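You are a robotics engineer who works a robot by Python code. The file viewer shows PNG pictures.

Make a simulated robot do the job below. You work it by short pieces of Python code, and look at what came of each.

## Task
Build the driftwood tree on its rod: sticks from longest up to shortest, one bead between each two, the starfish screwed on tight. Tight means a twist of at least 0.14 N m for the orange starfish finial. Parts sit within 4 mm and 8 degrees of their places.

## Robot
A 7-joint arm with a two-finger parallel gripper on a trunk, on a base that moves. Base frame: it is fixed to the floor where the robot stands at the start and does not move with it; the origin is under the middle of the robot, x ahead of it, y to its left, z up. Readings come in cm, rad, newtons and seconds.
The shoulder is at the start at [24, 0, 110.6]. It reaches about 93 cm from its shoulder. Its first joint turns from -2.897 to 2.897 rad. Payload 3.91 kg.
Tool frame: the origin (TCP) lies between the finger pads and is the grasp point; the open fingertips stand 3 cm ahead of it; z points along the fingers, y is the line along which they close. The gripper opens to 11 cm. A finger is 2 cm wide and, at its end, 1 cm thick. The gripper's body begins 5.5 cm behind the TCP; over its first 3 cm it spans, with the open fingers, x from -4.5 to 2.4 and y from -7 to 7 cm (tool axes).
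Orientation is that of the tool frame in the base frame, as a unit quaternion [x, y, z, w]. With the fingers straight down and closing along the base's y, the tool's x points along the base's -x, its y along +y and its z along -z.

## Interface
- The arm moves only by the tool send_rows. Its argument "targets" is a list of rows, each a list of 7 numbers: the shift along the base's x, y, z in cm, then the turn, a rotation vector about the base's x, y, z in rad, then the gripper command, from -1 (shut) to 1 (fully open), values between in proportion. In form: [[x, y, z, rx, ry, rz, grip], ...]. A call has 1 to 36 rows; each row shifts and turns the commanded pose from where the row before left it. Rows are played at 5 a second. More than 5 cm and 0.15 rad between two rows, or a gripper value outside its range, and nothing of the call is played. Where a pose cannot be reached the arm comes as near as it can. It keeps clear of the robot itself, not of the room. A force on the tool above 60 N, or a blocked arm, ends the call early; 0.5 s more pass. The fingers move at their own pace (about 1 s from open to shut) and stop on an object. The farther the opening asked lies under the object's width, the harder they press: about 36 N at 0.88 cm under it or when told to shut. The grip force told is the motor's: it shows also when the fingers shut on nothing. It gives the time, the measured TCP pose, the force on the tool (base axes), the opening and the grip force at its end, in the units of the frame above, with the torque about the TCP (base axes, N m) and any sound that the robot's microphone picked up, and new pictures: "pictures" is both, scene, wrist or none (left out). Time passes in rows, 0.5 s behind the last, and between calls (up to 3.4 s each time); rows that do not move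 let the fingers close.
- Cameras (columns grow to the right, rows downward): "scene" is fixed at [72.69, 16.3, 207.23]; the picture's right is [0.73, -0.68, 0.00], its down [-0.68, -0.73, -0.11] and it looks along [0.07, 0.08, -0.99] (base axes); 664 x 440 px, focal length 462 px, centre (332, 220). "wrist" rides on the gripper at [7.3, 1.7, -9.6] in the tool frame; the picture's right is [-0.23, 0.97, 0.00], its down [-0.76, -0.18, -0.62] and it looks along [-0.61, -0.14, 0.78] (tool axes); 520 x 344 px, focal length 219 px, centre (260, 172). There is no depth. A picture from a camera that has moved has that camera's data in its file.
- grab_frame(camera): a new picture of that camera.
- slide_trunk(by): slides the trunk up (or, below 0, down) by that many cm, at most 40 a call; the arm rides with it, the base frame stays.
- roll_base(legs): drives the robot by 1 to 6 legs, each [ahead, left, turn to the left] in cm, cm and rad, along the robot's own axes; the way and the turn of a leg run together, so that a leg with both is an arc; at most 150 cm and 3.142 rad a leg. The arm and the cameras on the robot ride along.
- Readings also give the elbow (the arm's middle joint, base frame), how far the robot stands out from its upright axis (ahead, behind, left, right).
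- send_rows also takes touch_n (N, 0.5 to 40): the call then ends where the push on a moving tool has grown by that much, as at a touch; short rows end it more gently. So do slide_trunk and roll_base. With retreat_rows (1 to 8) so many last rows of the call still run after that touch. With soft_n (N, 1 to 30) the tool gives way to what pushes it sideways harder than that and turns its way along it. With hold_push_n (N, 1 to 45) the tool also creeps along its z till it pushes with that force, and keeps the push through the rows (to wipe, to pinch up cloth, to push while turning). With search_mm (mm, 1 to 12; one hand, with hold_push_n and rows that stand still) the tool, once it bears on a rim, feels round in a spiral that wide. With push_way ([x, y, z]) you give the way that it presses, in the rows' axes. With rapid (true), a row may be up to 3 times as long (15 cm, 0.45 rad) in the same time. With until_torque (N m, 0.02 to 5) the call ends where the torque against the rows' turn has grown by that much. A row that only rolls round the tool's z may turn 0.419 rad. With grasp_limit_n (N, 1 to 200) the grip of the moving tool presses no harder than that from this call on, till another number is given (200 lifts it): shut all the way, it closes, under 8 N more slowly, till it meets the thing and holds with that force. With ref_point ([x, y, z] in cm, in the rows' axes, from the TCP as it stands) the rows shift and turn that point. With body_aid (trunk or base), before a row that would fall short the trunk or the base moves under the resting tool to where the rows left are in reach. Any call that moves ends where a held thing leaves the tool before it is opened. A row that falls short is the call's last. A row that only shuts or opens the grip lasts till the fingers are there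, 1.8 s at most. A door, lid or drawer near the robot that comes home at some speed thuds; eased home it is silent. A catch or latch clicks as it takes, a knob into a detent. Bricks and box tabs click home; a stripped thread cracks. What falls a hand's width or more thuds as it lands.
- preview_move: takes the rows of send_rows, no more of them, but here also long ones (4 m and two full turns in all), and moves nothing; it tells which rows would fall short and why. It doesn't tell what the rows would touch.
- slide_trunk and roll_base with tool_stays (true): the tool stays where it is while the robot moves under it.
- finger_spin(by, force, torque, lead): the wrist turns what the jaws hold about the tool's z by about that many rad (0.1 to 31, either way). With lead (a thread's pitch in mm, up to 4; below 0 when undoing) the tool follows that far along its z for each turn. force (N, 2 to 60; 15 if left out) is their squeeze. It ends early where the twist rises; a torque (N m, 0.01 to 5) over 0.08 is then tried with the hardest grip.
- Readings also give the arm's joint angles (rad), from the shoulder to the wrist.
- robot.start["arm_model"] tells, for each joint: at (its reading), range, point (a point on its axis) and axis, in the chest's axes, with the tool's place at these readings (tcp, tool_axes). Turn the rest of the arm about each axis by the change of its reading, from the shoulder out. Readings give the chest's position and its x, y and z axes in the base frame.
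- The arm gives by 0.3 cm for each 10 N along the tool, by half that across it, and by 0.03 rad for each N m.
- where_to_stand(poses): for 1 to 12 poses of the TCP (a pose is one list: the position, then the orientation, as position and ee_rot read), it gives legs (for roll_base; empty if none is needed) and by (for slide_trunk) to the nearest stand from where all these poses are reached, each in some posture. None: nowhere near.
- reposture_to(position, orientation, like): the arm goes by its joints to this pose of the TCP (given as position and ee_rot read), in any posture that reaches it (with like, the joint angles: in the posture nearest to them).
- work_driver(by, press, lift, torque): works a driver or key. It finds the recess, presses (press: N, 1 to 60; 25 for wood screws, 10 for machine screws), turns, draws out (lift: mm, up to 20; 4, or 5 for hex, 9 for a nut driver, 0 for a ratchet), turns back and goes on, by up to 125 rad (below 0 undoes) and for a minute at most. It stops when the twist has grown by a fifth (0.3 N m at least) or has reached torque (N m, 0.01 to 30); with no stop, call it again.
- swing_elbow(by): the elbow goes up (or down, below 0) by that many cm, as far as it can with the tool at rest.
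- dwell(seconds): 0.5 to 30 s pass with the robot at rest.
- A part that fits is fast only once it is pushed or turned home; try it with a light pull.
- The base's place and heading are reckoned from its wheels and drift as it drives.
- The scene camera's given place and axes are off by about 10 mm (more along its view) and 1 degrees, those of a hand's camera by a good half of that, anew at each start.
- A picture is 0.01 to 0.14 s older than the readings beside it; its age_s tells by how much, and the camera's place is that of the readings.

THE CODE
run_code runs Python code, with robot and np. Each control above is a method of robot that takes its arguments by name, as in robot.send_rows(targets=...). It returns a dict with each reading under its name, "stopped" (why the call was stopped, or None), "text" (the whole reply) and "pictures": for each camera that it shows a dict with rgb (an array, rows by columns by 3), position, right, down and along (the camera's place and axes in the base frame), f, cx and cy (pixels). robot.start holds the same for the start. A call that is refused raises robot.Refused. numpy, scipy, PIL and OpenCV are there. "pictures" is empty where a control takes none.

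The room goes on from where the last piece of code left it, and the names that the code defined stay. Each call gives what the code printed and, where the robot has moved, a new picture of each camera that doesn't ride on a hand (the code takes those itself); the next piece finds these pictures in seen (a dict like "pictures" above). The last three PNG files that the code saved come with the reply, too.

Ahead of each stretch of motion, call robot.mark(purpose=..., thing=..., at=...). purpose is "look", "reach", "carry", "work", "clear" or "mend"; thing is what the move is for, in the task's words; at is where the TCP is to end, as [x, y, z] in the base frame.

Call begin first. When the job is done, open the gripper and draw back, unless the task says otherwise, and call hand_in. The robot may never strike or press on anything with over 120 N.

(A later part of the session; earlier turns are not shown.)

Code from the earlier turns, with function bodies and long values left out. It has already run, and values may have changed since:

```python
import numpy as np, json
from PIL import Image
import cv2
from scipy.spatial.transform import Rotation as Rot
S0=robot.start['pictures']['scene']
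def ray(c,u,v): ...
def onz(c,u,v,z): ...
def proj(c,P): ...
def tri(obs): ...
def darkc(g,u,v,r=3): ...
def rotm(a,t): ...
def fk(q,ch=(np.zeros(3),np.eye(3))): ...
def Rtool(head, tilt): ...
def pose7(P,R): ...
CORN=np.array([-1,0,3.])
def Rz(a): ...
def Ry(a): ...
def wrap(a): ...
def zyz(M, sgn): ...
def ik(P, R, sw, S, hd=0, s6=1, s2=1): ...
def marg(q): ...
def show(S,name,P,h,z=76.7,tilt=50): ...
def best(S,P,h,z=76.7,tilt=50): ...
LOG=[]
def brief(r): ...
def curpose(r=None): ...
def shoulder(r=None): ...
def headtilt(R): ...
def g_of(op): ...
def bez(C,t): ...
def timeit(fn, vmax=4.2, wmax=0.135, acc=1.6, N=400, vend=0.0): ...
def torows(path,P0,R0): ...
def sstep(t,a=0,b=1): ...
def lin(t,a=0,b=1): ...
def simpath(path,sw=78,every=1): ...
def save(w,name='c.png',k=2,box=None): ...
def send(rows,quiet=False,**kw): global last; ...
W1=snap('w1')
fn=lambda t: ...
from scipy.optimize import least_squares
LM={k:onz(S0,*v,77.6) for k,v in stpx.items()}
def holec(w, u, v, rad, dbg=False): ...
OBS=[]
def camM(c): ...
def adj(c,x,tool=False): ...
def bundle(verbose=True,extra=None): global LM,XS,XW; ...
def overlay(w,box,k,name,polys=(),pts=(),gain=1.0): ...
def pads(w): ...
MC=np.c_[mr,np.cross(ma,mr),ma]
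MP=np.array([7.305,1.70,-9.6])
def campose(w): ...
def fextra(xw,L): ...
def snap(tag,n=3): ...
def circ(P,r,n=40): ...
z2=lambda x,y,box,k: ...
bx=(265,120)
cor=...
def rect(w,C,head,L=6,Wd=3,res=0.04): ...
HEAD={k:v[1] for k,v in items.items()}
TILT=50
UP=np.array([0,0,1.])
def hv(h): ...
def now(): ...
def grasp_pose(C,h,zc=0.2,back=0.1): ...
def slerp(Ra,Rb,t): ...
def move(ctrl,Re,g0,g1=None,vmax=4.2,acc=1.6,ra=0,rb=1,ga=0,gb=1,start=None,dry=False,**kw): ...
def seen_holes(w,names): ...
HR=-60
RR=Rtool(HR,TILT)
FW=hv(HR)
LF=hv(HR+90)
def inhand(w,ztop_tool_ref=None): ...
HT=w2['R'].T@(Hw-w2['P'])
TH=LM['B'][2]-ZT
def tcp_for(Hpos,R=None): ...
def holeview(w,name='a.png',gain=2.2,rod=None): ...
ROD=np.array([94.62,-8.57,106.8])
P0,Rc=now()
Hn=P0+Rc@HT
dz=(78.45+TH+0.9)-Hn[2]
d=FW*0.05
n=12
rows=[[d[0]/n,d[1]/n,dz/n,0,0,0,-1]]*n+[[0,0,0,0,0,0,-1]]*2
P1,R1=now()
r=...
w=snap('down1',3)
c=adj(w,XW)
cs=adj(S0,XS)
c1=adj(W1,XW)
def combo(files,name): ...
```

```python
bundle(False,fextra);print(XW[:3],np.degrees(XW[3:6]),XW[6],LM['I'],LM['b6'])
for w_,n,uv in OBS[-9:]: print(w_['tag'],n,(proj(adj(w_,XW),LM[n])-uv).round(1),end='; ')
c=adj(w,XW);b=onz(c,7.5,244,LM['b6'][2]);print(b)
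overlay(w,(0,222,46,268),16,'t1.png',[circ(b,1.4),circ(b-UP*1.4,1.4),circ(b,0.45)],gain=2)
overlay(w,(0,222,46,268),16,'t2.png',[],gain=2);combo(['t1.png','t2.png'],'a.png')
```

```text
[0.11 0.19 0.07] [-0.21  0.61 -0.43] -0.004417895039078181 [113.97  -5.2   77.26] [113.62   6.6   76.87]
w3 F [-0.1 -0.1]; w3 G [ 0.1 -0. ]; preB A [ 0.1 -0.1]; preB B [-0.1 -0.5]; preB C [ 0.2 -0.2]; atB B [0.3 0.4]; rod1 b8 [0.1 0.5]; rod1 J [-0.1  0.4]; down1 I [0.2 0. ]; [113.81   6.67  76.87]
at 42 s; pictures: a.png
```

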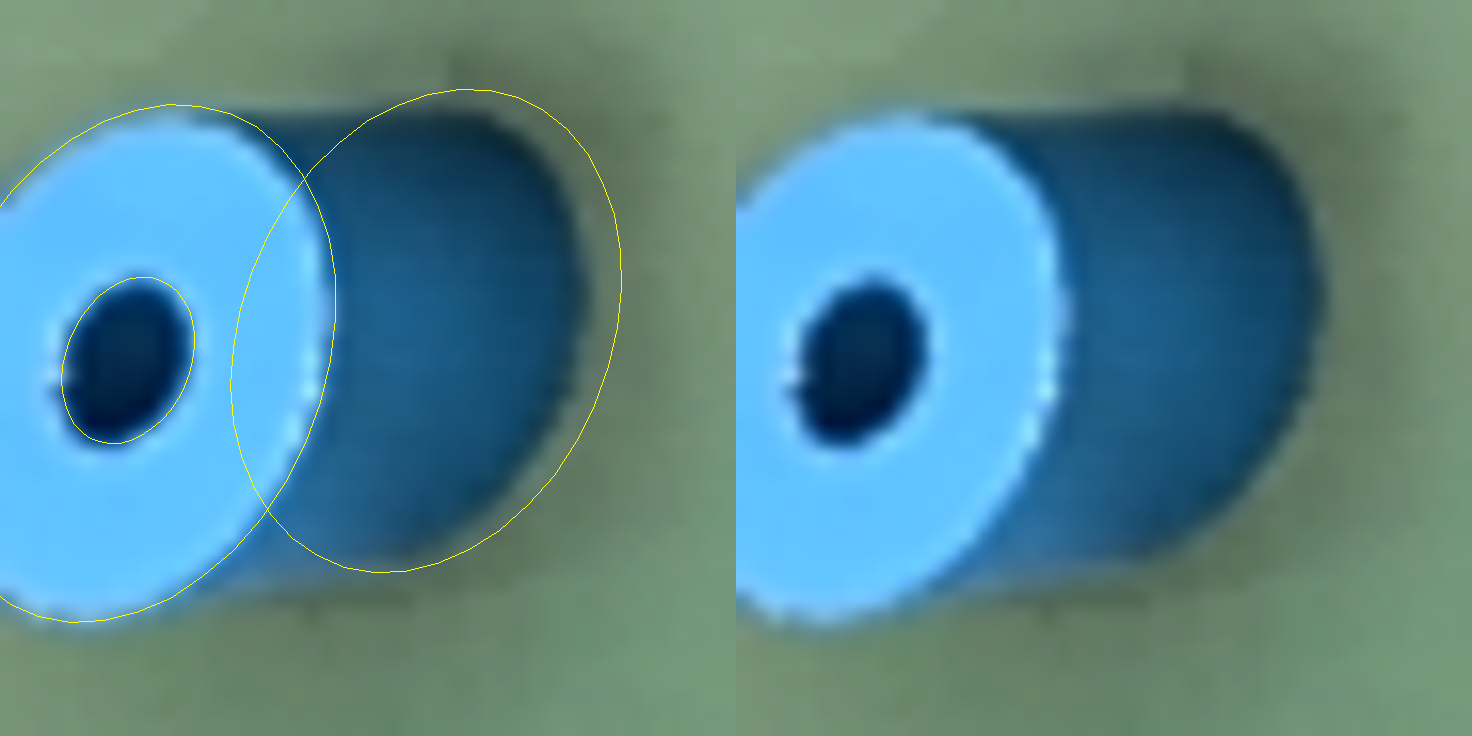

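```python
ZT=75.62;THS=1.38;THB=1.26
LEN=dict(B=30.3,F=27.8,D=25.4,A=23,E=20.7,H=18.2,G=15.8,J=13.2,I=10.9,C=8.6)
def stickpts(C,h,L,z0,z1,wd=1.75):
    a=np.arange(-L/2,L/2+0.01,0.5)
    return np.array([np.array([C[0],C[1],z])+hv(h)*x+hv(h+90)*y for x in a for y in (-wd,0,wd) for z in (z0,z1)])
def cylpts(C,r,z0,z1):
    return np.array([[C[0]+r*np.cos(a),C[1]+r*np.sin(a),z] for a in np.linspace(0,6.28,14) for z in np.linspace(z0,z1,max(2,int((z1-z0)/0.7)))])
FIN=np.array([88.0,55.35])
WORLD={k:stickpts(LM[k],HEAD[k],LEN[k],ZT,ZT+1.4) for k in 'FDAEHGJIC'}
for i in range(9): WORLD['b%d'%i]=cylpts(LM['b%d'%i],1.4,ZT,ZT+1.26)
WORLD['fin']=np.vstack([cylpts(FIN,1.5,ZT,ZT+8.5),stickpts(FIN,55,6.5,80,83,0.7)])
WORLD['rod']=cylpts(ROD,0.4,78.7,106.8)
WORLD['plate']=stickpts(ROD,-6,15.8,77,78.7,7.9)
WORLD['tB']=stickpts(ROD,HR+2,LEN['B'],78.7,80.1)
ZTOP=80.1
def boxd(p,lo,hi): return np.linalg.norm(np.maximum(np.maximum(np.array(lo)-p,p-np.array(hi)),0),axis=1)
def segd(p,a,b):
    t=np.clip((p-a)@(b-a)/((b-a)@(b-a)),0,1);return np.linalg.norm(p-a-t[:,None]*(b-a),axis=1)
def clear(path,skip=(),held=None,opn=None,sw=68,top=4):
    out={};S=shoulder()
    dense=[]
    for a,b in zip(path[:-1],path[1:]): dense+=[a,((a[0]+b[0])/2,slerp(a[1],b[1],0.5),a[2])]
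    dense.append(path[-1])
    for i,(P,R,g) in enumerate(dense):
        o=(opn if opn else (g+1)/2*11)/2
        k=ik(P,R,sw,S,s6=-1);Wp=P-20.5*R[:,2]
        for n,pts in WORLD.items():
            if n in skip: continue
            p=(pts-P)@R;pa=p.copy();pa[:,1]=np.abs(pa[:,1])
            ds=dict(finger=min(boxd(pa,(-1,o,0),(1,o+1,3)).min(),boxd(pa,(-1.2,o,-5.5),(1.2,o+1.9,0.3)).min()),
              body=min(boxd(p,(-4.5,-7.2,-8.5),(2.4,7.2,-5.5)).min(),boxd(p,(-4.7,-7.2,-15),(4.5,7.2,-8.5)).min()),
              cam=np.linalg.norm(p-(MP-1.1*MC[:,2]),axis=1).min()-1.9,wrist=np.linalg.norm(pts-Wp,axis=1).min()-8)
            if k is not None: ds['arm']=min(segd(pts,k[1],Wp).min()-5.5,segd(pts,k[1],S).min()-7.5)
            if held is not None and i>5 and n in ('rod','fin'):
                hp=held@R.T+P;ds['held']=np.linalg.norm(pts[:,None]-hp[None],axis=2).min()
            for a,v in ds.items():
                if v<out.get((n,a),(99,))[0]: out[(n,a)]=(v,i//2)
    s=sorted(out.items(),key=lambda x:x[1][0])[:top]
    print('clear:',', '.join('%s/%s %.1f@%d'%(k[0],k[1],v[0],v[1]) for k,v in s),'| rows',len(path));return s[0][1][0]
GO=g_of(4.6)
def plan_pick(name,h,start=None,via=None,lift=7):
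    P0,Rc=start or now();Pg,Rg=grasp_pose(LM[name],h,zc=0.25,back=0.15)
    out=P0-Rc[:,2]*11
    mid=[np.array(v,float) for v in via] if via else []
    C=[P0,out]+mid+[Pg+UP*(lift+3)-hv(h)*2,Pg+UP*lift*0.6,Pg]
    path=timeit(lambda t:(bez(C,t),slerp(Rc,Rg,sstep(t,0.12,0.75)),GO),vmax=4.0,acc=1.0)
    return path,P0,Rc,Pg,Rg
for h in (-60,-75,-85):
    path,P0,Rc,Pg,Rg=plan_pick('b7',h);clear(path,skip=('b7',),top=6)
```

```text
clear: tB/finger 0.5@0, J/finger 1.0@10, H/finger 1.2@10, plate/finger 1.3@0, H/body 1.6@10, rod/finger 1.8@0 | rows 11
clear: tB/finger 0.5@0, plate/finger 1.3@0, J/finger 1.3@10, H/body 1.6@10, H/finger 1.8@10, rod/finger 1.8@0 | rows 11
clear: tB/finger 0.5@0, plate/finger 1.3@0, H/body 1.6@10, J/finger 1.8@10, rod/finger 1.8@0, H/finger 2.2@10 | rows 11
at 42 s; pictures: none, as the robot has not moved
```

```python
def release_and_reach(name,h,thing,via=None,prev='stick',lift=7,minclear=0.4):
    global PG,RG
    path,P0,Rc,PG,RG=plan_pick(name,h,via=via,lift=lift)
    m=clear(path,skip=(name,))
    if m<minclear: raise RuntimeError('too near')
    rows=torows(path,P0,Rc);pv=robot.preview_move(targets=rows)['text']
    if pv!='every row is in reach': print(pv);raise RuntimeError('reach')
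    robot.mark(purpose='clear',thing=prev,at=list(map(float,P0)))
    r=send([[0,0,0,0,0,0,GO]],quiet=True)
    print('opened',r['opening'],r['stopped'],[l for l in r['text'].split('\n') if 'sound' in l.lower()])
    robot.mark(purpose='reach',thing=thing,at=list(map(float,PG)))
    r=send(rows)
    return look_grasp(name)
def look_grasp(name):
    w=snap('at'+name);c=adj(w,XW);uv=proj(c,LM[name]);ztop=ZT+(THB if name[0]=='b' else THS)
    h=holec(w,*uv,7.0);H=onz(c,*h[0],ztop);cn=w['P']+w['R']@CORN;hh=headtilt(w['R'])[0]
    print('hole px',h[0],'r',round(h[1],1),'| hole-corner fwd %.2f left %.2f | corner height %.2f'%((H-cn)@hv(hh),(H-cn)@hv(hh+90),cn[2]-ZT),'| vs LM',(H-LM[name])[:2],np.round(headtilt(w['R']),1))
    return w
w=release_and_reach('b7',-70,'bead',prev='longest stick')
save(w,'a.png',2)
```

```text
clear: tB/finger 0.5@0, J/finger 1.2@10, plate/finger 1.3@0, H/finger 1.6@10 | rows 11
opened 4.58 None []
t 44.5 pos [76.74, -0.02, 78.82] F [0.1, -0.7, 6.4] T [-0.23, 0.09, 0.05] open 4.59 gf 0.5 stop None
   q [1.429, 1.415, -2.26, 2.316, 0.309, -1.808, -0.813] elb [52.79, -12.65, 106.5] chest [34.91, 21.66, 114.4]
hole px [253.86 148.64] r 7.0 | hole-corner fwd -0.15 left 0.20 | corner height 0.27 | vs LM [-0.02 -0.16] [-69.8  50.2]
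at 45 s; pictures: scene, a.png
```

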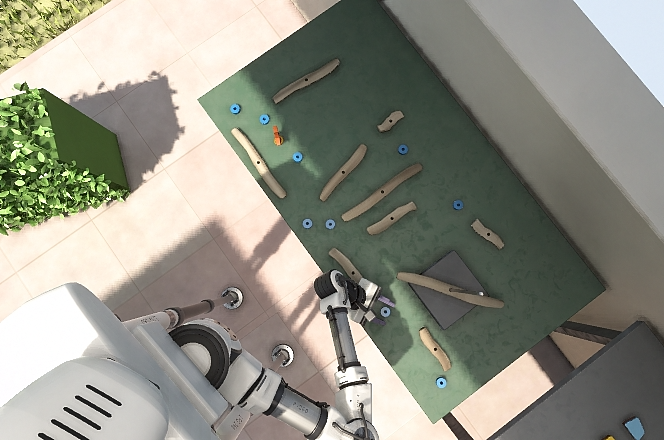

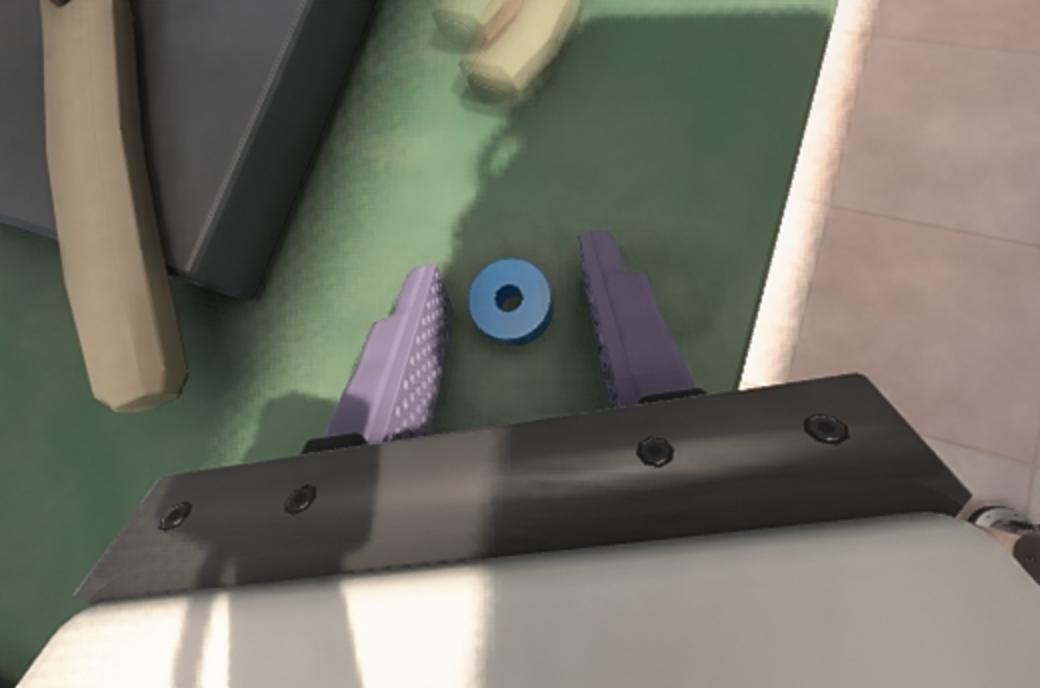

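```python
print(LOG[-1])
wA=w
r=robot.dwell(seconds=0.5);last=r;brief(r);print(r.get('mean force'))
w=snap('atb7b');print(w['P'],headtilt(w['R']))
Jold=LM['J'].copy();hJ=HEAD['J']
box=[Jold+hv(hJ)*a+hv(hJ+90)*b for a,b in ((-6.6,-1.4),(-6.6,1.4),(6.6,1.4),(6.6,-1.4),(-6.6,-1.4))]
overlay(w,(0,0,520,250),3,'a.png',[box]+pads(w))
S3=robot.grab_frame(camera='scene')['pictures']['scene'];overlay(S3,(340,260,520,410),6,'b.png',[box])
```

```text
clock: 44.5
position: [76.74, -0.02, 78.82]
ee_rot: [0.743, -0.518, 0.35, 0.24]
contact_force: [0.1, -0.7, 6.4]
ft_torque: [-0.23, 0.09, 0.05]
opening: 4.59
gripper_force: 0.5
joint angles: [1.429, 1.415, -2.26, 2.316, 0.309, -1.808, -0.813]
elbow: [52.79, -12.65, 106.5]
joints allow a turn about the tool's z of: [2.618, -2.618]
trunk travel left (down, up): [-65.9, 2.4]
robot x, y, heading: [20.86, 21.6, 0.004]
stands out: [60.0, 34.0, 34.0, 41.2]
chest position: [34.91, 21.66, 114.4]
chest axes: [[1.0, 0.004, 0.0004], [-0.004, 1.0, -0.0001], [-0.0004, 0.0001, 1.0]]
t 45.3 pos [76.74, -0.01, 78.8] F [-0.5, -1.2, 7.3] T [-0.23, 0.11, 0.02] open 4.59 gf 0.1 stop None
   q [1.426, 1.414, -2.262, 2.314, 0.309, -1.813, -0.813] elb [52.99, -12.61, 106.63] chest [34.91, 21.66, 114.39]
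[0.39, -1.51, 7.29]
[76.69 -0.11 78.58] (np.float64(-69.74517330277763), np.float64(50.26729892317204))
at 45 s; pictures: scene, a.png, b.png
```

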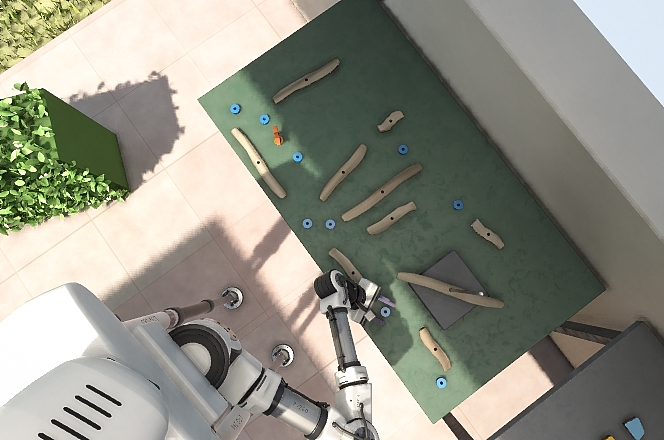

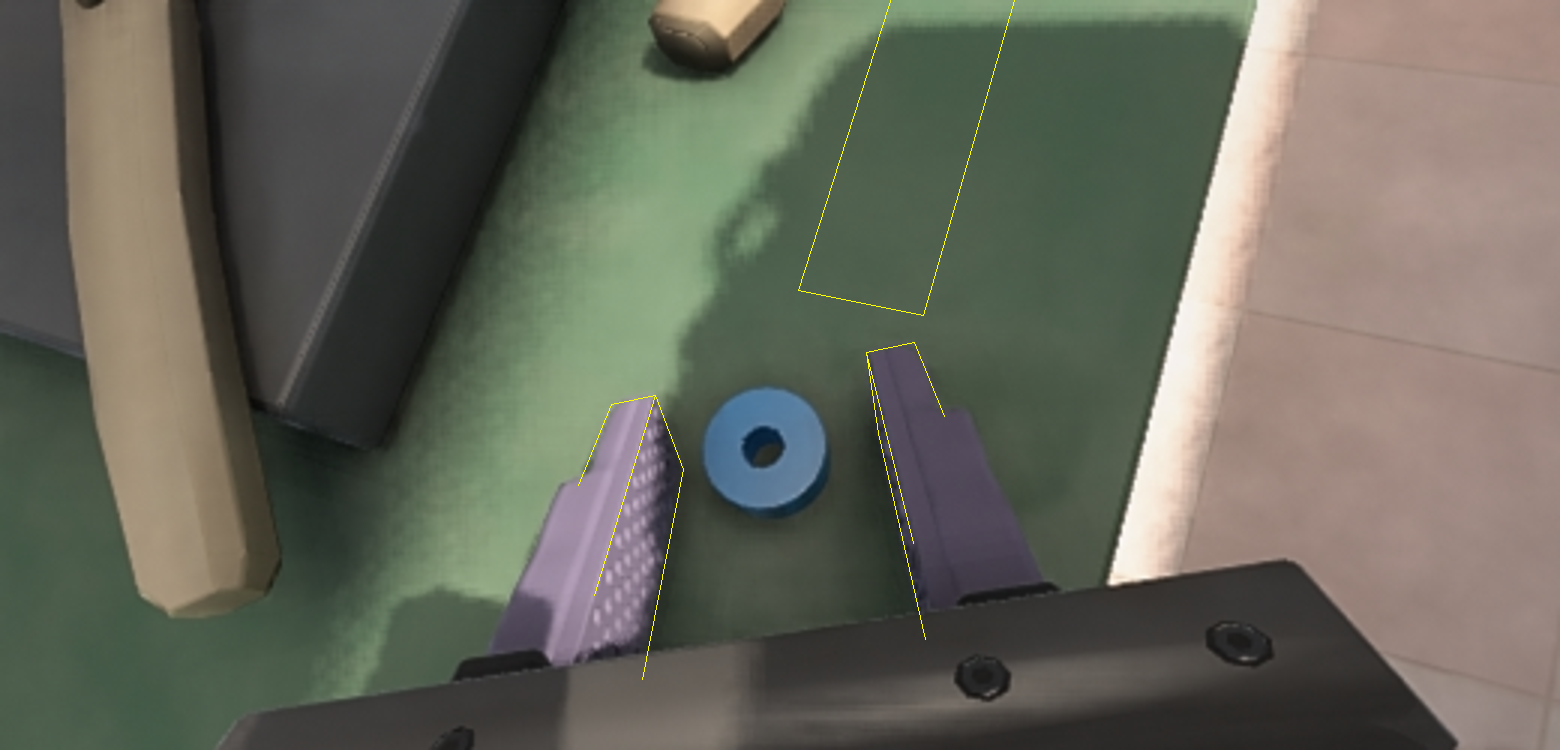

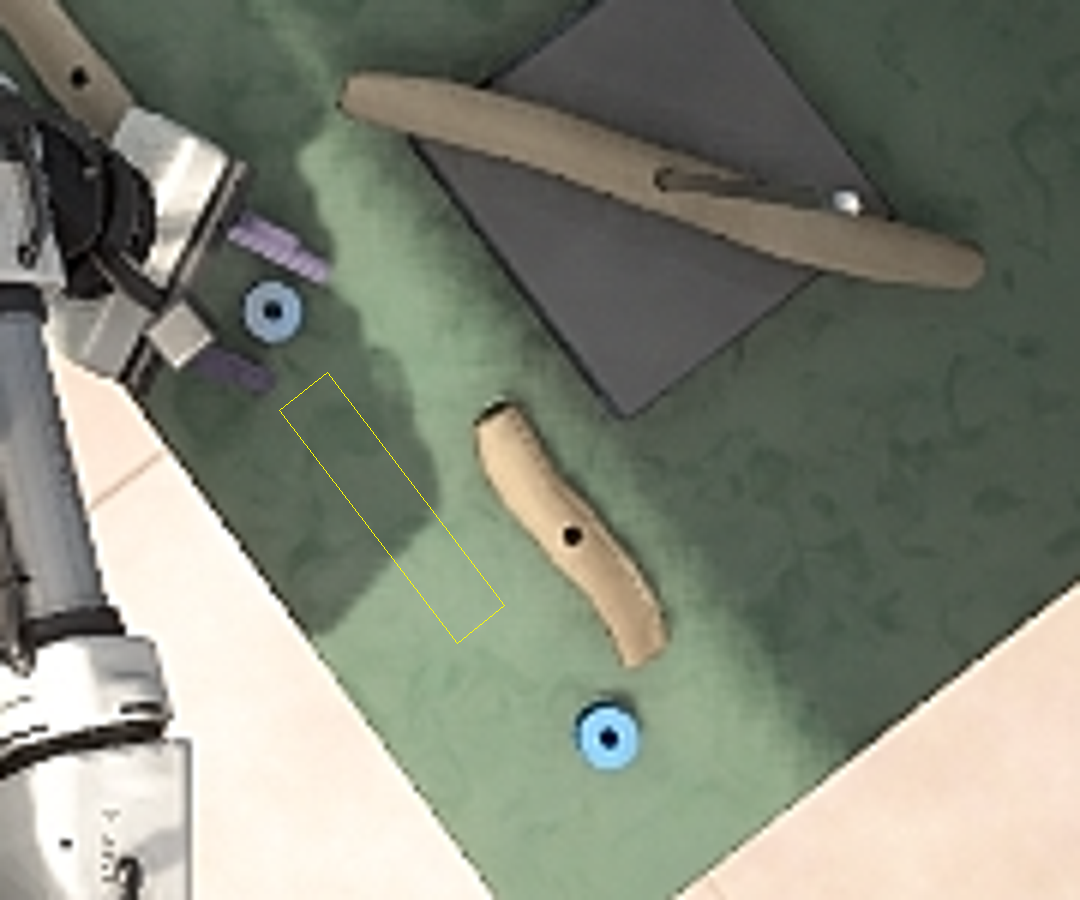

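```python
cs=adj(S3,XS);g3=S3['rgb'].astype(float).mean(2)
uv=darkc(g3,340+572/6-0.5,260+536/6-0.5);LM['J']=onz(cs,*uv,77.0)
a=onz(cs,340+494/6-.5,260+408/6-.5,76.6);b=onz(cs,340+648/6-.5,260+662/6-.5,76.6);HEAD['J']=float(np.degrees(np.arctan2(*(b-a)[[1,0]])));print(LM['J'],HEAD['J'])
WORLD['J']=stickpts(LM['J'],HEAD['J'],LEN['J'],ZT,ZT+1.4)
d=hv(-70+90)*0.15
r=send([[d[0],d[1],0.3,0,0,0,GO],[0,0,0,0,0,0,-1]],grasp_limit_n=20)
def beadfit(w,guess=(255,147)):
    # inner hole of the held part, top face
    h=holec(w,*guess,7.0);return h
w=snap('holdb7');h=beadfit(w);print(h,(w['P']+w['R']@CORN))
save(w,'a.png',8,(200,110,310,190))
```

```text
[ 80.73 -18.1   77.  ] -101.55157571880399
t 47.0 pos [76.79, -0.11, 78.81] F [0.0, 0.7, 0.1] T [-0.03, -0.01, 0.02] open 2.55 gf 21.3 stop None
   q [1.426, 1.414, -2.253, 2.314, 0.321, -1.808, -0.819] elb [52.99, -12.61, 106.63] chest [34.94, 21.65, 114.38]
(array([256.27, 147.16]), np.float64(7.061766693644059), np.float64(81.04077226150548)) [77.47 -1.54 75.89]
at 47 s; pictures: scene, a.png
```

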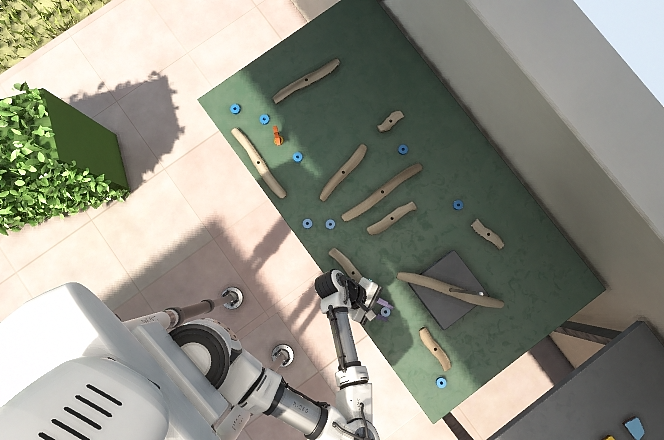

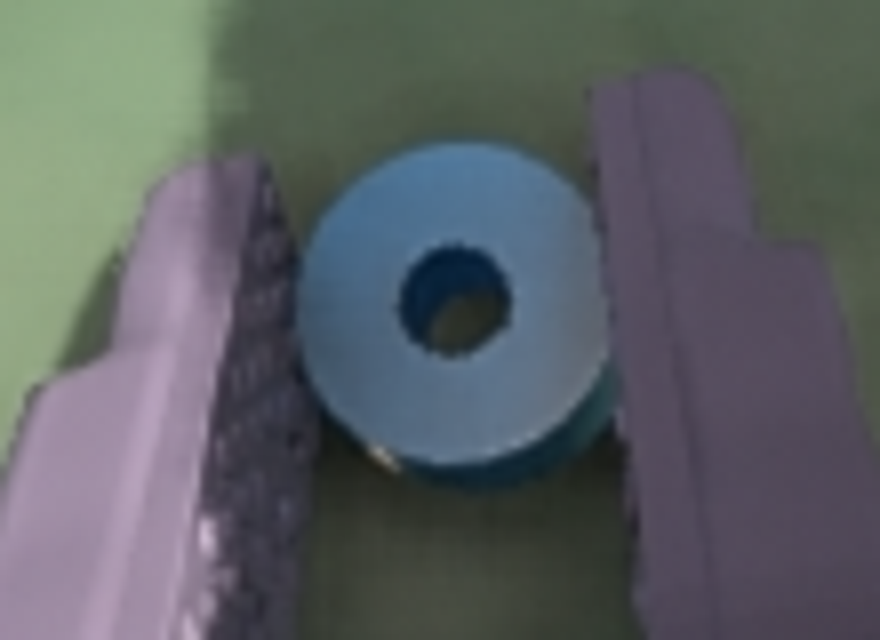

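```python
def set_inhand(w,th,below=None,guess=(256,146.5)):
    global HT,TH
    c=adj(w,XW);h=holec(w,*guess,7.0);cn=w['P']+w['R']@CORN
    below=np.clip(cn[2]-75.72,0.15,0.5) if below is None else below
    TH=th;Hw=onz(c,*h[0],cn[2]-below+th);HT=w['R'].T@(Hw-w['P'])
    print('in hand px',h[0],'r',round(h[1],2),'HT',HT,'below',round(below,2))
def holeview(w,name='a.png',gain=1.8,rod=None,k=16):
    Hw=w['P']+w['R']@HT;uv=proj(adj(w,XW),Hw);u,v=int(round(uv[0])),int(round(uv[1]));box=(u-11,v-11,u+15,v+15)
    rod=ROD if rod is None else rod
    overlay(w,box,k,'t1.png',[],gain=gain);overlay(w,box,k,'t2.png',[circ(Hw,0.46),circ(Hw-UP*TH,0.46),circ(rod,0.32)],gain=gain);combo(['t1.png','t2.png'],name)
    e=Hw-UP*TH-rod;print('hole bottom - tip: fwd %.2f left %.2f up %.2f'%(e@FW,e@LF,e[2]),'box',box)
def carry(name,thing,via=None,gap=0.3,L=3.0,minclear=0.5,dry=False):
    P0,Rc=now();Pe=tcp_for(ROD+UP*(TH+gap))
    WORLD.pop(name,None)
    held=(stickpts(P0+Rc@HT,headtilt(Rc)[0],L,(P0+Rc@HT)[2]-TH,(P0+Rc@HT)[2],1.5)-P0)@Rc
    Pa=Pe+UP*1.6;dirh=(P0-Pe)*[1,1,0];dist=np.linalg.norm(dirh);dirh/=dist
    mid=[np.array(v,float) for v in via] if via else [P0*[1,1,0]+UP*(Pe[2]+1)-dirh*dist*0.15]
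    C=[P0,P0+UP*16]+mid+[Pe+dirh*min(dist*0.35,14)+UP*6,Pe+UP*5,Pa]
    path=timeit(lambda t:(bez(C,t),slerp(Rc,RR,sstep(t,0.12,0.8)),-1),vmax=3.8,acc=1.0)
    m=clear(path,held=held,opn=2.8)
    path+=[(Pe+UP*z,RR,-1) for z in (1.1,0.65,0.3,0.1,0)]
    rows=torows(path,P0,Rc);pv=robot.preview_move(targets=rows)['text']
    if dry: print(pv);return path
    if m<minclear: raise RuntimeError('too near')
    if pv!='every row is in reach': print(pv);raise RuntimeError('reach')
    robot.mark(purpose='carry',thing=thing,at=list(map(float,tcp_for([ROD[0],ROD[1],ZTOP+TH]))))
    r=send(rows)
    w=snap('over'+name,6);holeview(w);return w
set_inhand(w,THB,below=0.15)
w=carry('b7','bead',gap=0.35)
save(w,'b.png',4,(200,110,310,190))
```

```text
in hand px [256.27 147.16] r 7.06 HT [-0.23 -0.02  2.2 ] below 0.15
clear: rod/held 2.0@15, H/body 2.2@0, H/finger 2.2@0, rod/finger 2.3@15 | rows 16
t 51.5 pos [93.81, -7.3, 110.16] F [0.6, 0.0, 0.2] T [0.01, 0.01, -0.02] open 2.55 gf 21.2 stop None
   q [1.393, 1.841, -1.499, 2.005, 0.976, -1.614, -1.466] elb [54.76, -11.81, 124.14] chest [34.94, 21.65, 114.4]
hole bottom - tip: fwd -0.15 left -0.02 up 0.54 box (245, 136, 271, 162)
at 52 s; pictures: scene, a.png, b.png
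```

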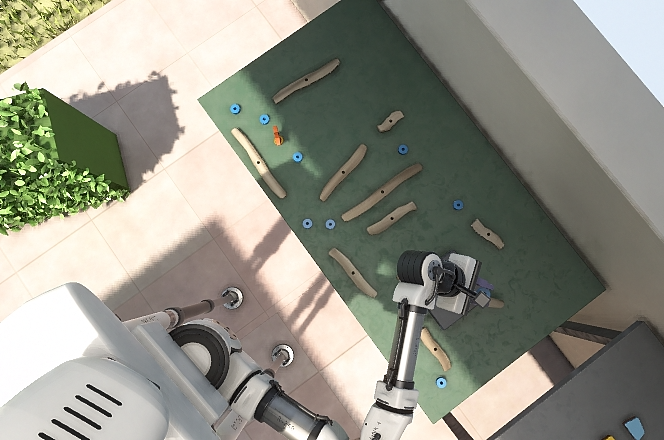

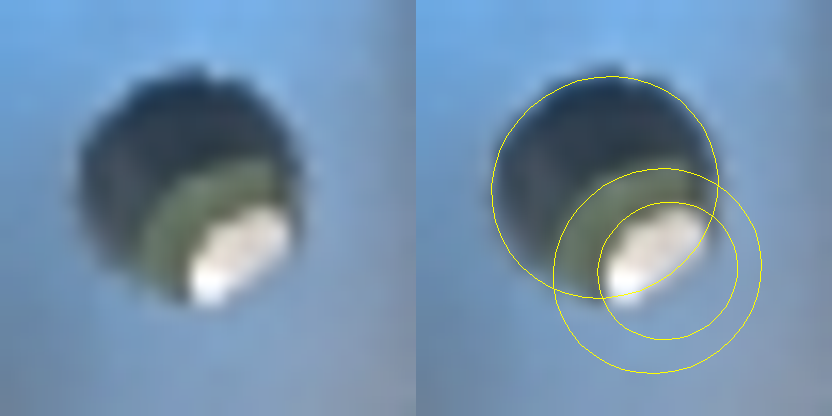

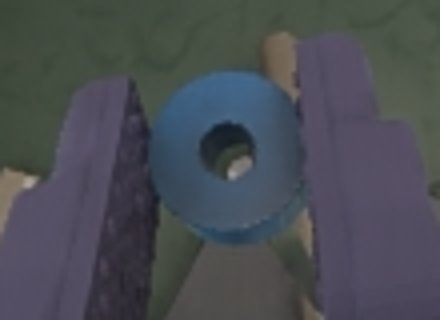

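```python
def tipfit(w,verbose=True):
    c=adj(w,XW);Hw=w['P']+w['R']@HT;uv=proj(c,Hw);u,v=int(round(uv[0])),int(round(uv[1]));r=10;k=5
    img=w['rgb'][v-r:v+r+1,u-r:u+r+1].astype(float);img=np.minimum(img,190)
    n=(2*r+1)*k;yy,xx=(np.mgrid[:n,:n]+0.5)/k-0.5-r
    d=c['along']+((xx+u-c['cx'])/c['f'])[...,None]*c['right']+((yy+v-c['cy'])/c['f'])[...,None]*c['down']
    def disc(C,rad):
        t=(C[2]-c['position'][2])/d[...,2];q=c['position'][:2]+d[...,:2]*t[...,None]-C[:2]
        return np.clip((rad-np.hypot(q[...,0],q[...,1]))/0.02+0.5,0,1)
    Y,X=np.mgrid[-r:r+1,-r:r+1];use=np.hypot(X+u-uv[0],Y+v-uv[1])<9.3
    def dn(m): return cv2.resize(cv2.GaussianBlur(m,(0,0),0.45*k),(2*r+1,2*r+1),interpolation=cv2.INTER_AREA)[use]
    def res(x):
        H=Hw+FW*x[0]+LF*x[1];T=ROD+FW*x[2]+LF*x[3]
        top=disc(H,0.465);bot=disc(H-UP*(TH+x[4]),0.465)*top;tip=disc(T,0.315)*top
        if T[2]<H[2]-TH+0.05: tip=tip*bot
        o=dn(1-top);A=np.c_[o,o*X[use]/9,o*Y[use]/9,dn(top*(1-np.maximum(bot,tip))),dn(bot*(1-tip)),dn(tip)]
        co=np.linalg.solve(A.T@A+1e-3*np.eye(6),A.T@img[use])
        return np.r_[(A@co-img[use]).ravel()/8,x[2:4]/0.15,x[4]/0.05]
    best=None
    for s0 in ((0,0),(0.12,0),(-0.12,0),(0,0.12),(0,-0.12)):
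        s=least_squares(res,[0,0,*s0,0],diff_step=None,x_scale=0.05,jac=lambda x:np.array([(res(x+e*0.008)-res(x-e*0.008))/0.016 for e in np.eye(5)]).T,loss='soft_l1',max_nfev=25)
        if best is None or s.cost<best.cost: best=s
    x=best.x;H=Hw+FW*x[0]+LF*x[1];T=ROD+FW*x[2]+LF*x[3];e=H-UP*TH-T
    if verbose: print('fit: hole shift',x[:2],'tip shift',x[2:4],'dth %.2f cost %.0f'%(x[4],best.cost),'=> hole-tip fwd %.2f left %.2f up %.2f'%(e@FW,e@LF,e[2]))
    return e,H,T
for w_ in (w,): e,H,T=tipfit(w_)
def thread(e,depth=2.2,tn=4,bias=0.0):
    d=-e*[1,1,0]+FW*bias
    rows=[[d[0],d[1],-0.05,0,0,0,-1]];z=0.05
    for s in [0.15,0.2,0.2,0.25,0.3,0.35,0.4,0.45,0.5,0.5,0.5,0.5]:
        if z>=depth+e[2]: break
        rows.append([0,0,-s,0,0,0,-1]);z+=s
    r=send(rows,touch_n=tn)
    w=snap('thr',4);H=w['P']+w['R']@HT-UP*TH-ROD;print('bottom-tip fwd %.2f left %.2f up %.2f'%(H@FW,H@LF,H[2]));return r,w
r,w=thread(e)
holeview(w,gain=1.4)
```

```text
fit: hole shift [ 0. -0.] tip shift [-0.06 -0.02] dth -0.08 cost 197 => hole-tip fwd -0.09 left 0.00 up 0.54
t 54.0 pos [93.91, -7.27, 108.64] F [-0.8, 0.1, -1.0] T [-0.01, 0.02, 0.0] open 2.55 gf 21.1 stop stopped in row 10: the force on the tool changed by as much as was asked; the commanded pose now lies on the row's line, as far along as the tool got
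   q [1.388, 1.819, -1.527, 2.014, 0.944, -1.609, -1.449] elb [55.17, -11.81, 123.49] chest [34.94, 21.65, 114.4]
bottom-tip fwd -0.08 left -0.02 up -1.07
hole bottom - tip: fwd -0.08 left -0.02 up -1.07 box (245, 136, 271, 162)
at 54 s; pictures: scene, a.png
```

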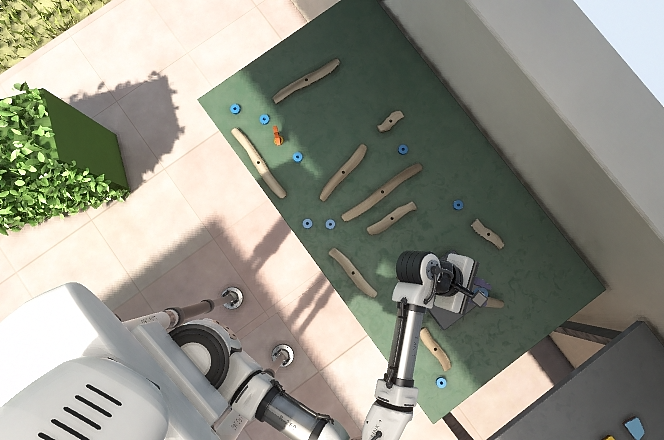

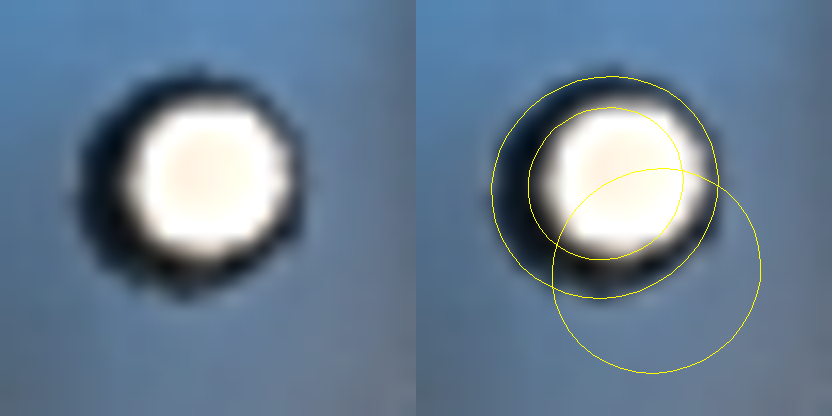

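```python
def slide(d0=np.zeros(3),tn=8,first=True):
    P0,Rc=now();Hn=P0+Rc@HT;dz=Hn[2]-TH-ZTOP
    rows=[];z=0
    if first and dz>2.2:
        rows+=[[d0[0],d0[1],-0.1,0,0,0,-1],[0,0,-0.25,0,0,0,-1],[0,0,-0.35,0,0,0,-1]];z=0.7
    elif np.any(d0): rows+=[[d0[0],d0[1],0,0,0,0,-1]]
    rem=dz-z-0.75
    if rem>0.05:
        n=int(np.ceil(rem/2.0));rows+=[[0,0,-rem/n,0,0,0,-1]]*n;z+=rem
    rows+=[[0,0,-0.25,0,0,0,-1]]
    rows+=[[0,0,-0.13,0,0,0,-1]]*int(np.ceil((dz-z-0.25+0.7)/0.13))
    r=send(rows,touch_n=tn)
    w=snap('down',2);H=w['P']+w['R']@HT;print('hole',H,'bottom above expected seat %.2f'%(H[2]-TH-ZTOP));return r,w,H
r,w,H=slide(FW*0.07-LF*0.04,tn=6)
save(w,'a.png',3,(130,40,400,230))
```

```text
t 65.8 pos [93.9, -7.54, 83.45] F [-0.3, 1.0, 0.3] T [0.0, 0.03, -0.03] open 2.54 gf 20.3 stop stopped in row 22: the force on the tool changed by as much as was asked; the commanded pose now lies on the row's line, as far along as the tool got
   q [1.302, 1.48, -1.984, 1.908, 0.466, -1.456, -1.201] elb [57.2, -11.88, 109.56] chest [34.97, 21.68, 114.56]
hole [94.83 -8.65 81.78] bottom above expected seat 0.42
at 66 s; pictures: scene, a.png
```

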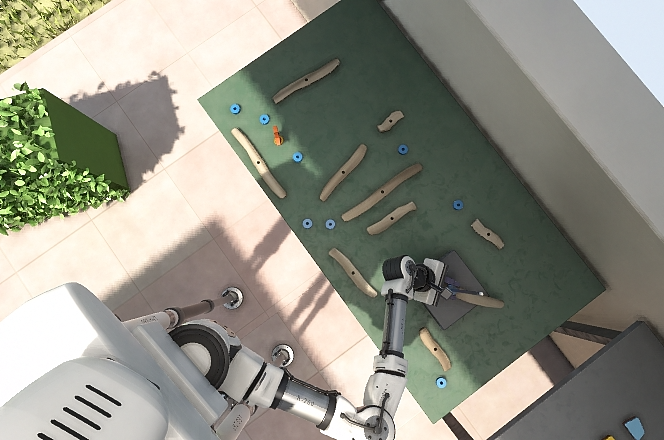

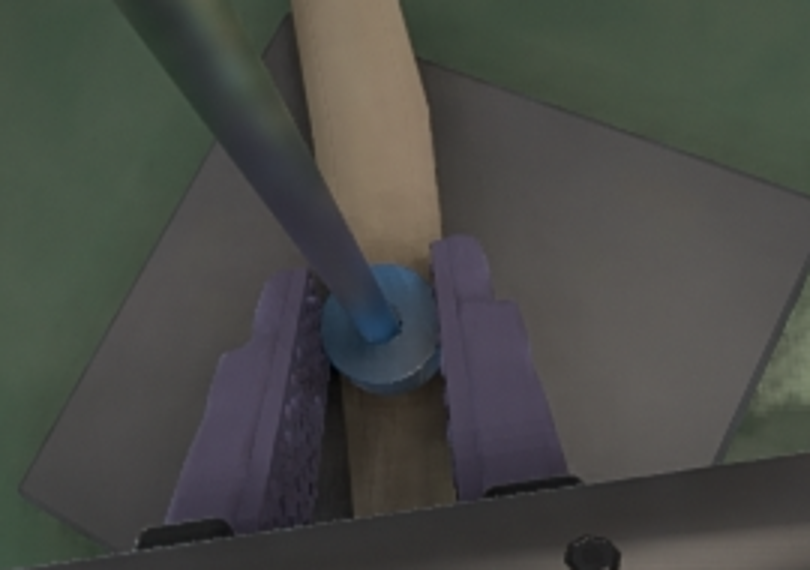

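```python
GH=dict(F=HEAD['F']+4.5,D=HEAD['D']-2.5,A=HEAD['A']-2,E=HEAD['E']-5,H=HEAD['H']-4,G=HEAD['G']+6,J=HEAD['J']+8,I=HEAD['I']+6,C=HEAD['C']+8)
ZC=76.08;PRE=2.4
def check_scene():
    S=robot.grab_frame(camera='scene')['pictures']['scene'];cs=adj(S,XS);g=S['rgb'].astype(float).mean(2);out=[]
    for n in LM:
        if n not in WORLD: continue
        uv=proj(cs,LM[n]);u,v=np.round(uv).astype(int);yy,xx=np.mgrid[-4:5,-4:5];d=np.hypot(xx+u-uv[0],yy+v-uv[1]);sub=g[v-4:v+5,u-4:u+5]
        ring=np.median(sub[(d>2.4)&(d<3.6)]);core=sub[d<1.1].mean()
        if core>0.55*ring: out.append(n+'?')
        else:
            e=np.linalg.norm(darkc(g,*uv)-uv)
            if e>0.8: out.append('%s off %.1fpx'%(n,e))
    print('scene check (hidden or moved):',out)
def gpose(C,h):
    R=Rtool(h,TILT);return np.array([C[0],C[1],ZC])+hv(h)*0.15-R@CORN,R
def plan_pick(name,h,start=None,via=None,lift=7):
    P0,Rc=start or now();Pg,Rg=gpose(LM[name],h);Pp=Pg+UP*PRE
    out=P0-Rc[:,2]*11
    mid=[np.array(v,float) for v in via] if via else []
    C=[P0,out]+mid+[Pp+UP*(lift+3)-hv(h)*2,Pp+UP*lift*0.6,Pp]
    path=timeit(lambda t:(bez(C,t),slerp(Rc,Rg,sstep(t,0.12,0.8)),GO),vmax=3.8,acc=0.9)
    return path,P0,Rc,Pg,Rg
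def release_and_reach(name,h,thing,prev,via=None,lift=7,minclear=0.4,dry=False):
    global PG,RG,CUR
    check_scene()
    path,P0,Rc,Pg,Rg=plan_pick(name,h,via=via,lift=lift)
    m=clear(path+[(Pg,Rg,GO)],skip=(name,'cur'),top=5)
    rows=torows(path,P0,Rc);pv=robot.preview_move(targets=rows)['text']
    if dry: print(pv);return
    if m<minclear: raise RuntimeError('too near')
    if pv!='every row is in reach': print(pv);raise RuntimeError('reach')
    PG,RG,CUR=Pg,Rg,(name,h,thing)
    robot.mark(purpose='clear',thing=prev,at=list(map(float,P0)))
    r=send([[0,0,0,0,0,0,GO]],quiet=True)
    print('opened',r['opening'],r['stopped'],[l for l in r['text'].split('\n') if 'sound' in l.lower()])
    robot.mark(purpose='reach',thing=thing,at=list(map(float,PG)))
    r=send(rows)
    return look_pre()
def look_pre():
    global HSEEN
    name,h,thing=CUR
    w=snap('pre'+name);c=adj(w,XW);uv=proj(c,LM[name]);dep=(LM[name]-c['position'])@c['along']
    hh=holec(w,*uv,0.46*c['f']/dep);HSEEN=onz(c,*hh[0],76.9 if name[0]=='b' else 77.02)
    print('hole px',hh[0],'dia %.2f contrast %.0f'%(2*hh[1]*dep/c['f'],hh[2]),'| vs LM',(HSEEN-LM[name])[:2],'| pose err',w['P']-PG-UP*PRE,np.round(headtilt(w['R']),1))
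    w['ok']=abs(2*hh[1]*dep/c['f']-0.91)<0.12 and np.linalg.norm((HSEEN-LM[name])[:2])<0.5
    return w
def grip(dh=0):
    name,h,thing=CUR;P0,Rc=now();Pg,Rg=gpose(HSEEN,h+dh);d=Pg-P0;rv=Rot.from_matrix(Rg@Rc.T).as_rotvec()
    rows=[[d[0]*a,d[1]*a,d[2]*b,*(rv*a),GO] for a,b in ((0.5,0.2),(0.5,0.33),(0,0.27),(0,0.14),(0,0.06))]
    rows=[list(map(float,x)) for x in rows]+[[0,0,0,0,0,0,-1]]
    r=send(rows,grasp_limit_n=20)
    w=snap('hold'+name);print('corner z %.2f'%(w['P']+w['R']@CORN)[2])
    set_inhand(w,THB if name[0]=='b' else THS);return w
def seated(name,H,L=None):
    global ZTOP
    th=THB if name[0]=='b' else THS;z0=ZTOP;ZTOP=ZTOP+th+0.5*np.clip(H[2]-0.2-th-ZTOP,-0.3,0.3)
    WORLD['t'+name]=cylpts(ROD,1.4,z0,ZTOP) if name[0]=='b' else stickpts(ROD,HR-(GH[name]-HEAD[name]),LEN[name],z0,ZTOP,1.6)
    print('stack top',round(ZTOP,2))
ZTOP=80.15;seated('b7',H)
w=release_and_reach('F',GH['F'],'second-longest stick','bead')
save(w,'a.png',2,(60,0,460,240))
```

```text
stack top 81.49
scene check (hidden or moved): []
clear: tb7/finger 0.8@0, tB/finger 0.9@0, rod/finger 1.5@1, G/body 1.8@16, G/finger 1.9@16 | rows 17
opened 4.64 None []
t 70.0 pos [98.3, 24.26, 81.09] F [0.3, 0.1, -0.4] T [-0.04, 0.0, -0.02] open 4.64 gf 0.2 stop None
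   q [0.927, 1.454, -2.07, 2.065, 0.262, -1.148, -1.436] elb [68.84, -4.83, 108.51] chest [34.97, 21.68, 114.55]
hole px [261.81 154.52] dia 0.90 contrast 61 | vs LM [-0.01  0.02] | pose err [-0.18  0.05 -0.16] [-4.4 49.8]
at 70 s; pictures: scene, a.png
```

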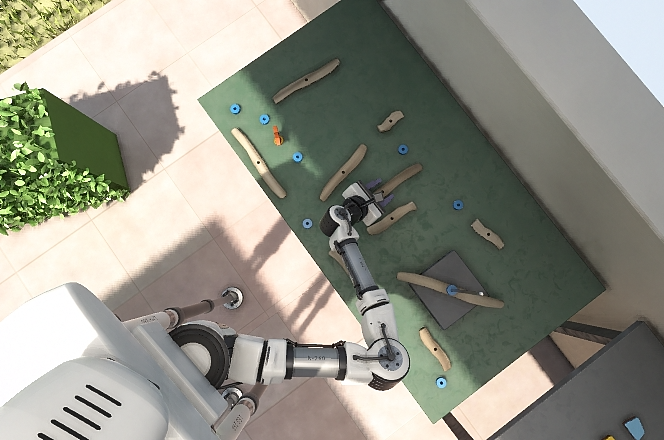

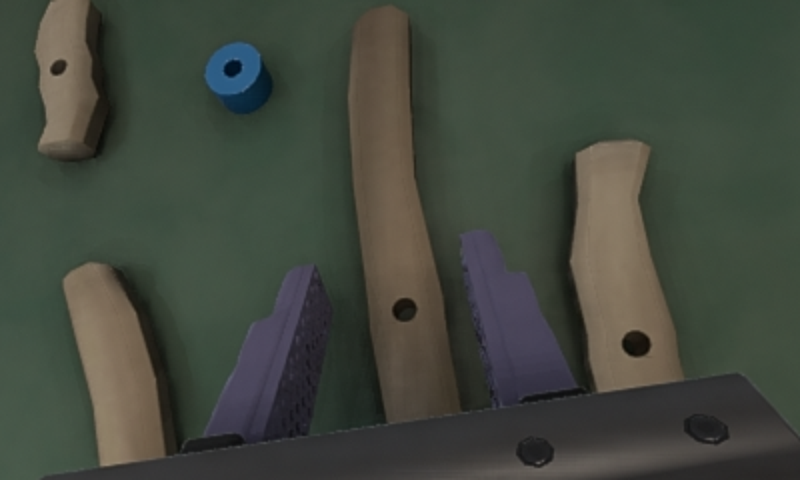

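```python
w=grip()
w=carry('F','second-longest stick',L=LEN['F'],gap=0.25)
e,H,T=tipfit(w)
```

```text
t 72.5 pos [98.64, 24.18, 78.81] F [0.2, -1.0, -0.2] T [-0.01, 0.06, 0.01] open 2.86 gf 18.2 stop None
   q [0.923, 1.412, -2.101, 2.021, 0.213, -1.119, -1.417] elb [68.76, -4.37, 107.07] chest [34.97, 21.68, 114.55]
corner z 76.20
in hand px [256.23 147.66] r 7.04 HT [-0.37 -0.05  2.36] below 0.48
clear: rod/held 1.9@18, G/body 2.4@0, rod/finger 2.5@18, E/body 2.8@0 | rows 19
t 77.5 pos [93.75, -7.41, 110.2] F [-0.1, -0.3, -1.0] T [-0.01, 0.03, -0.04] open 2.88 gf 17.1 stop None
   q [1.396, 1.841, -1.501, 2.005, 0.974, -1.611, -1.471] elb [54.59, -11.75, 124.16] chest [34.93, 21.66, 114.41]
hole bottom - tip: fwd -0.01 left -0.11 up 0.24 box (245, 137, 271, 163)
fit: hole shift [ 0.02 -0.  ] tip shift [-0.05 -0.02] dth 0.01 cost 211 => hole-tip fwd 0.07 left -0.09 up 0.24
at 78 s; pictures: scene, a.png
```

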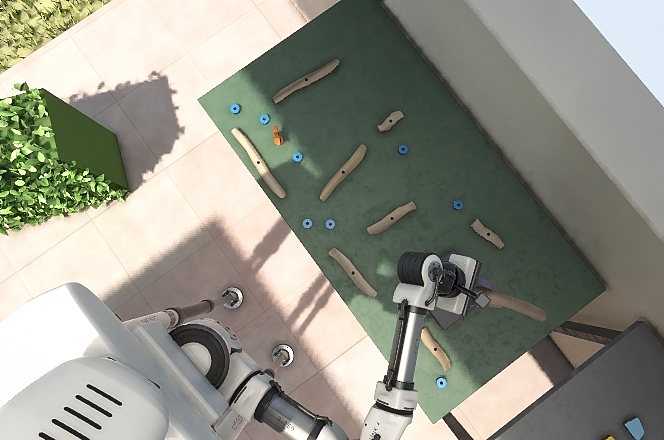

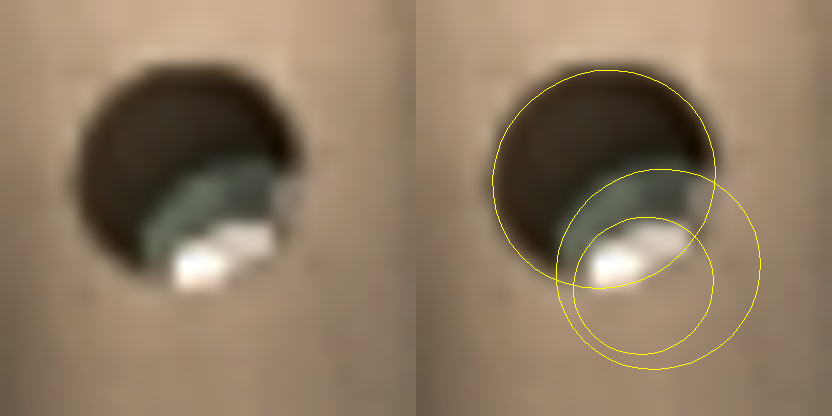

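```python
def thread(e,depth=2.2,tn=5,bias=0.05):
    d=-e*[1,1,0]+FW*bias
    rows=[[d[0],d[1],-0.03,0,0,0,-1]];z=0.03
    for s in [0.12,0.18,0.2,0.25,0.3,0.3,0.3,0.3,0.35,0.4,0.5,0.5,0.5]:
        if z>=depth+e[2]: break
        rows.append([0,0,-s,0,0,0,-1]);z+=s
    r=send(rows,touch_n=tn)
    w=snap('thr',4);H=w['P']+w['R']@HT-UP*TH-ROD;print('bottom-tip fwd %.2f left %.2f up %.2f'%(H@FW,H@LF,H[2]));return r,w,H
r,w,Hb=thread(e)
holeview(w,gain=1.4)
if r['stopped'] is None:
    r,w,H=slide(tn=6,first=False);save(w,'b.png',2,(130,40,400,230))
```

```text
t 80.2 pos [93.91, -7.35, 107.42] F [-0.6, 1.1, -0.8] T [0.02, 0.01, -0.02] open 2.88 gf 17.3 stop None
   q [1.388, 1.806, -1.55, 2.018, 0.923, -1.599, -1.44] elb [54.63, -11.99, 122.81] chest [34.92, 21.66, 114.41]
bottom-tip fwd 0.25 left 0.10 up -2.50
hole bottom - tip: fwd 0.25 left 0.10 up -2.50 box (245, 137, 271, 163)
t 91.1 pos [93.73, -7.26, 84.8] F [0.2, 0.6, 0.7] T [-0.03, 0.01, 0.02] open 2.87 gf 16.9 stop stopped in row 19: the force on the tool changed by as much as was asked; the commanded pose now lies on the row's line, as far along as the tool got
   q [1.306, 1.52, -1.97, 1.936, 0.499, -1.466, -1.201] elb [57.91, -11.97, 111.04] chest [34.89, 21.85, 114.12]
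hole [94.69 -8.54 82.99] bottom above expected seat 0.12
at 91 s; pictures: scene, a.png, b.png
```

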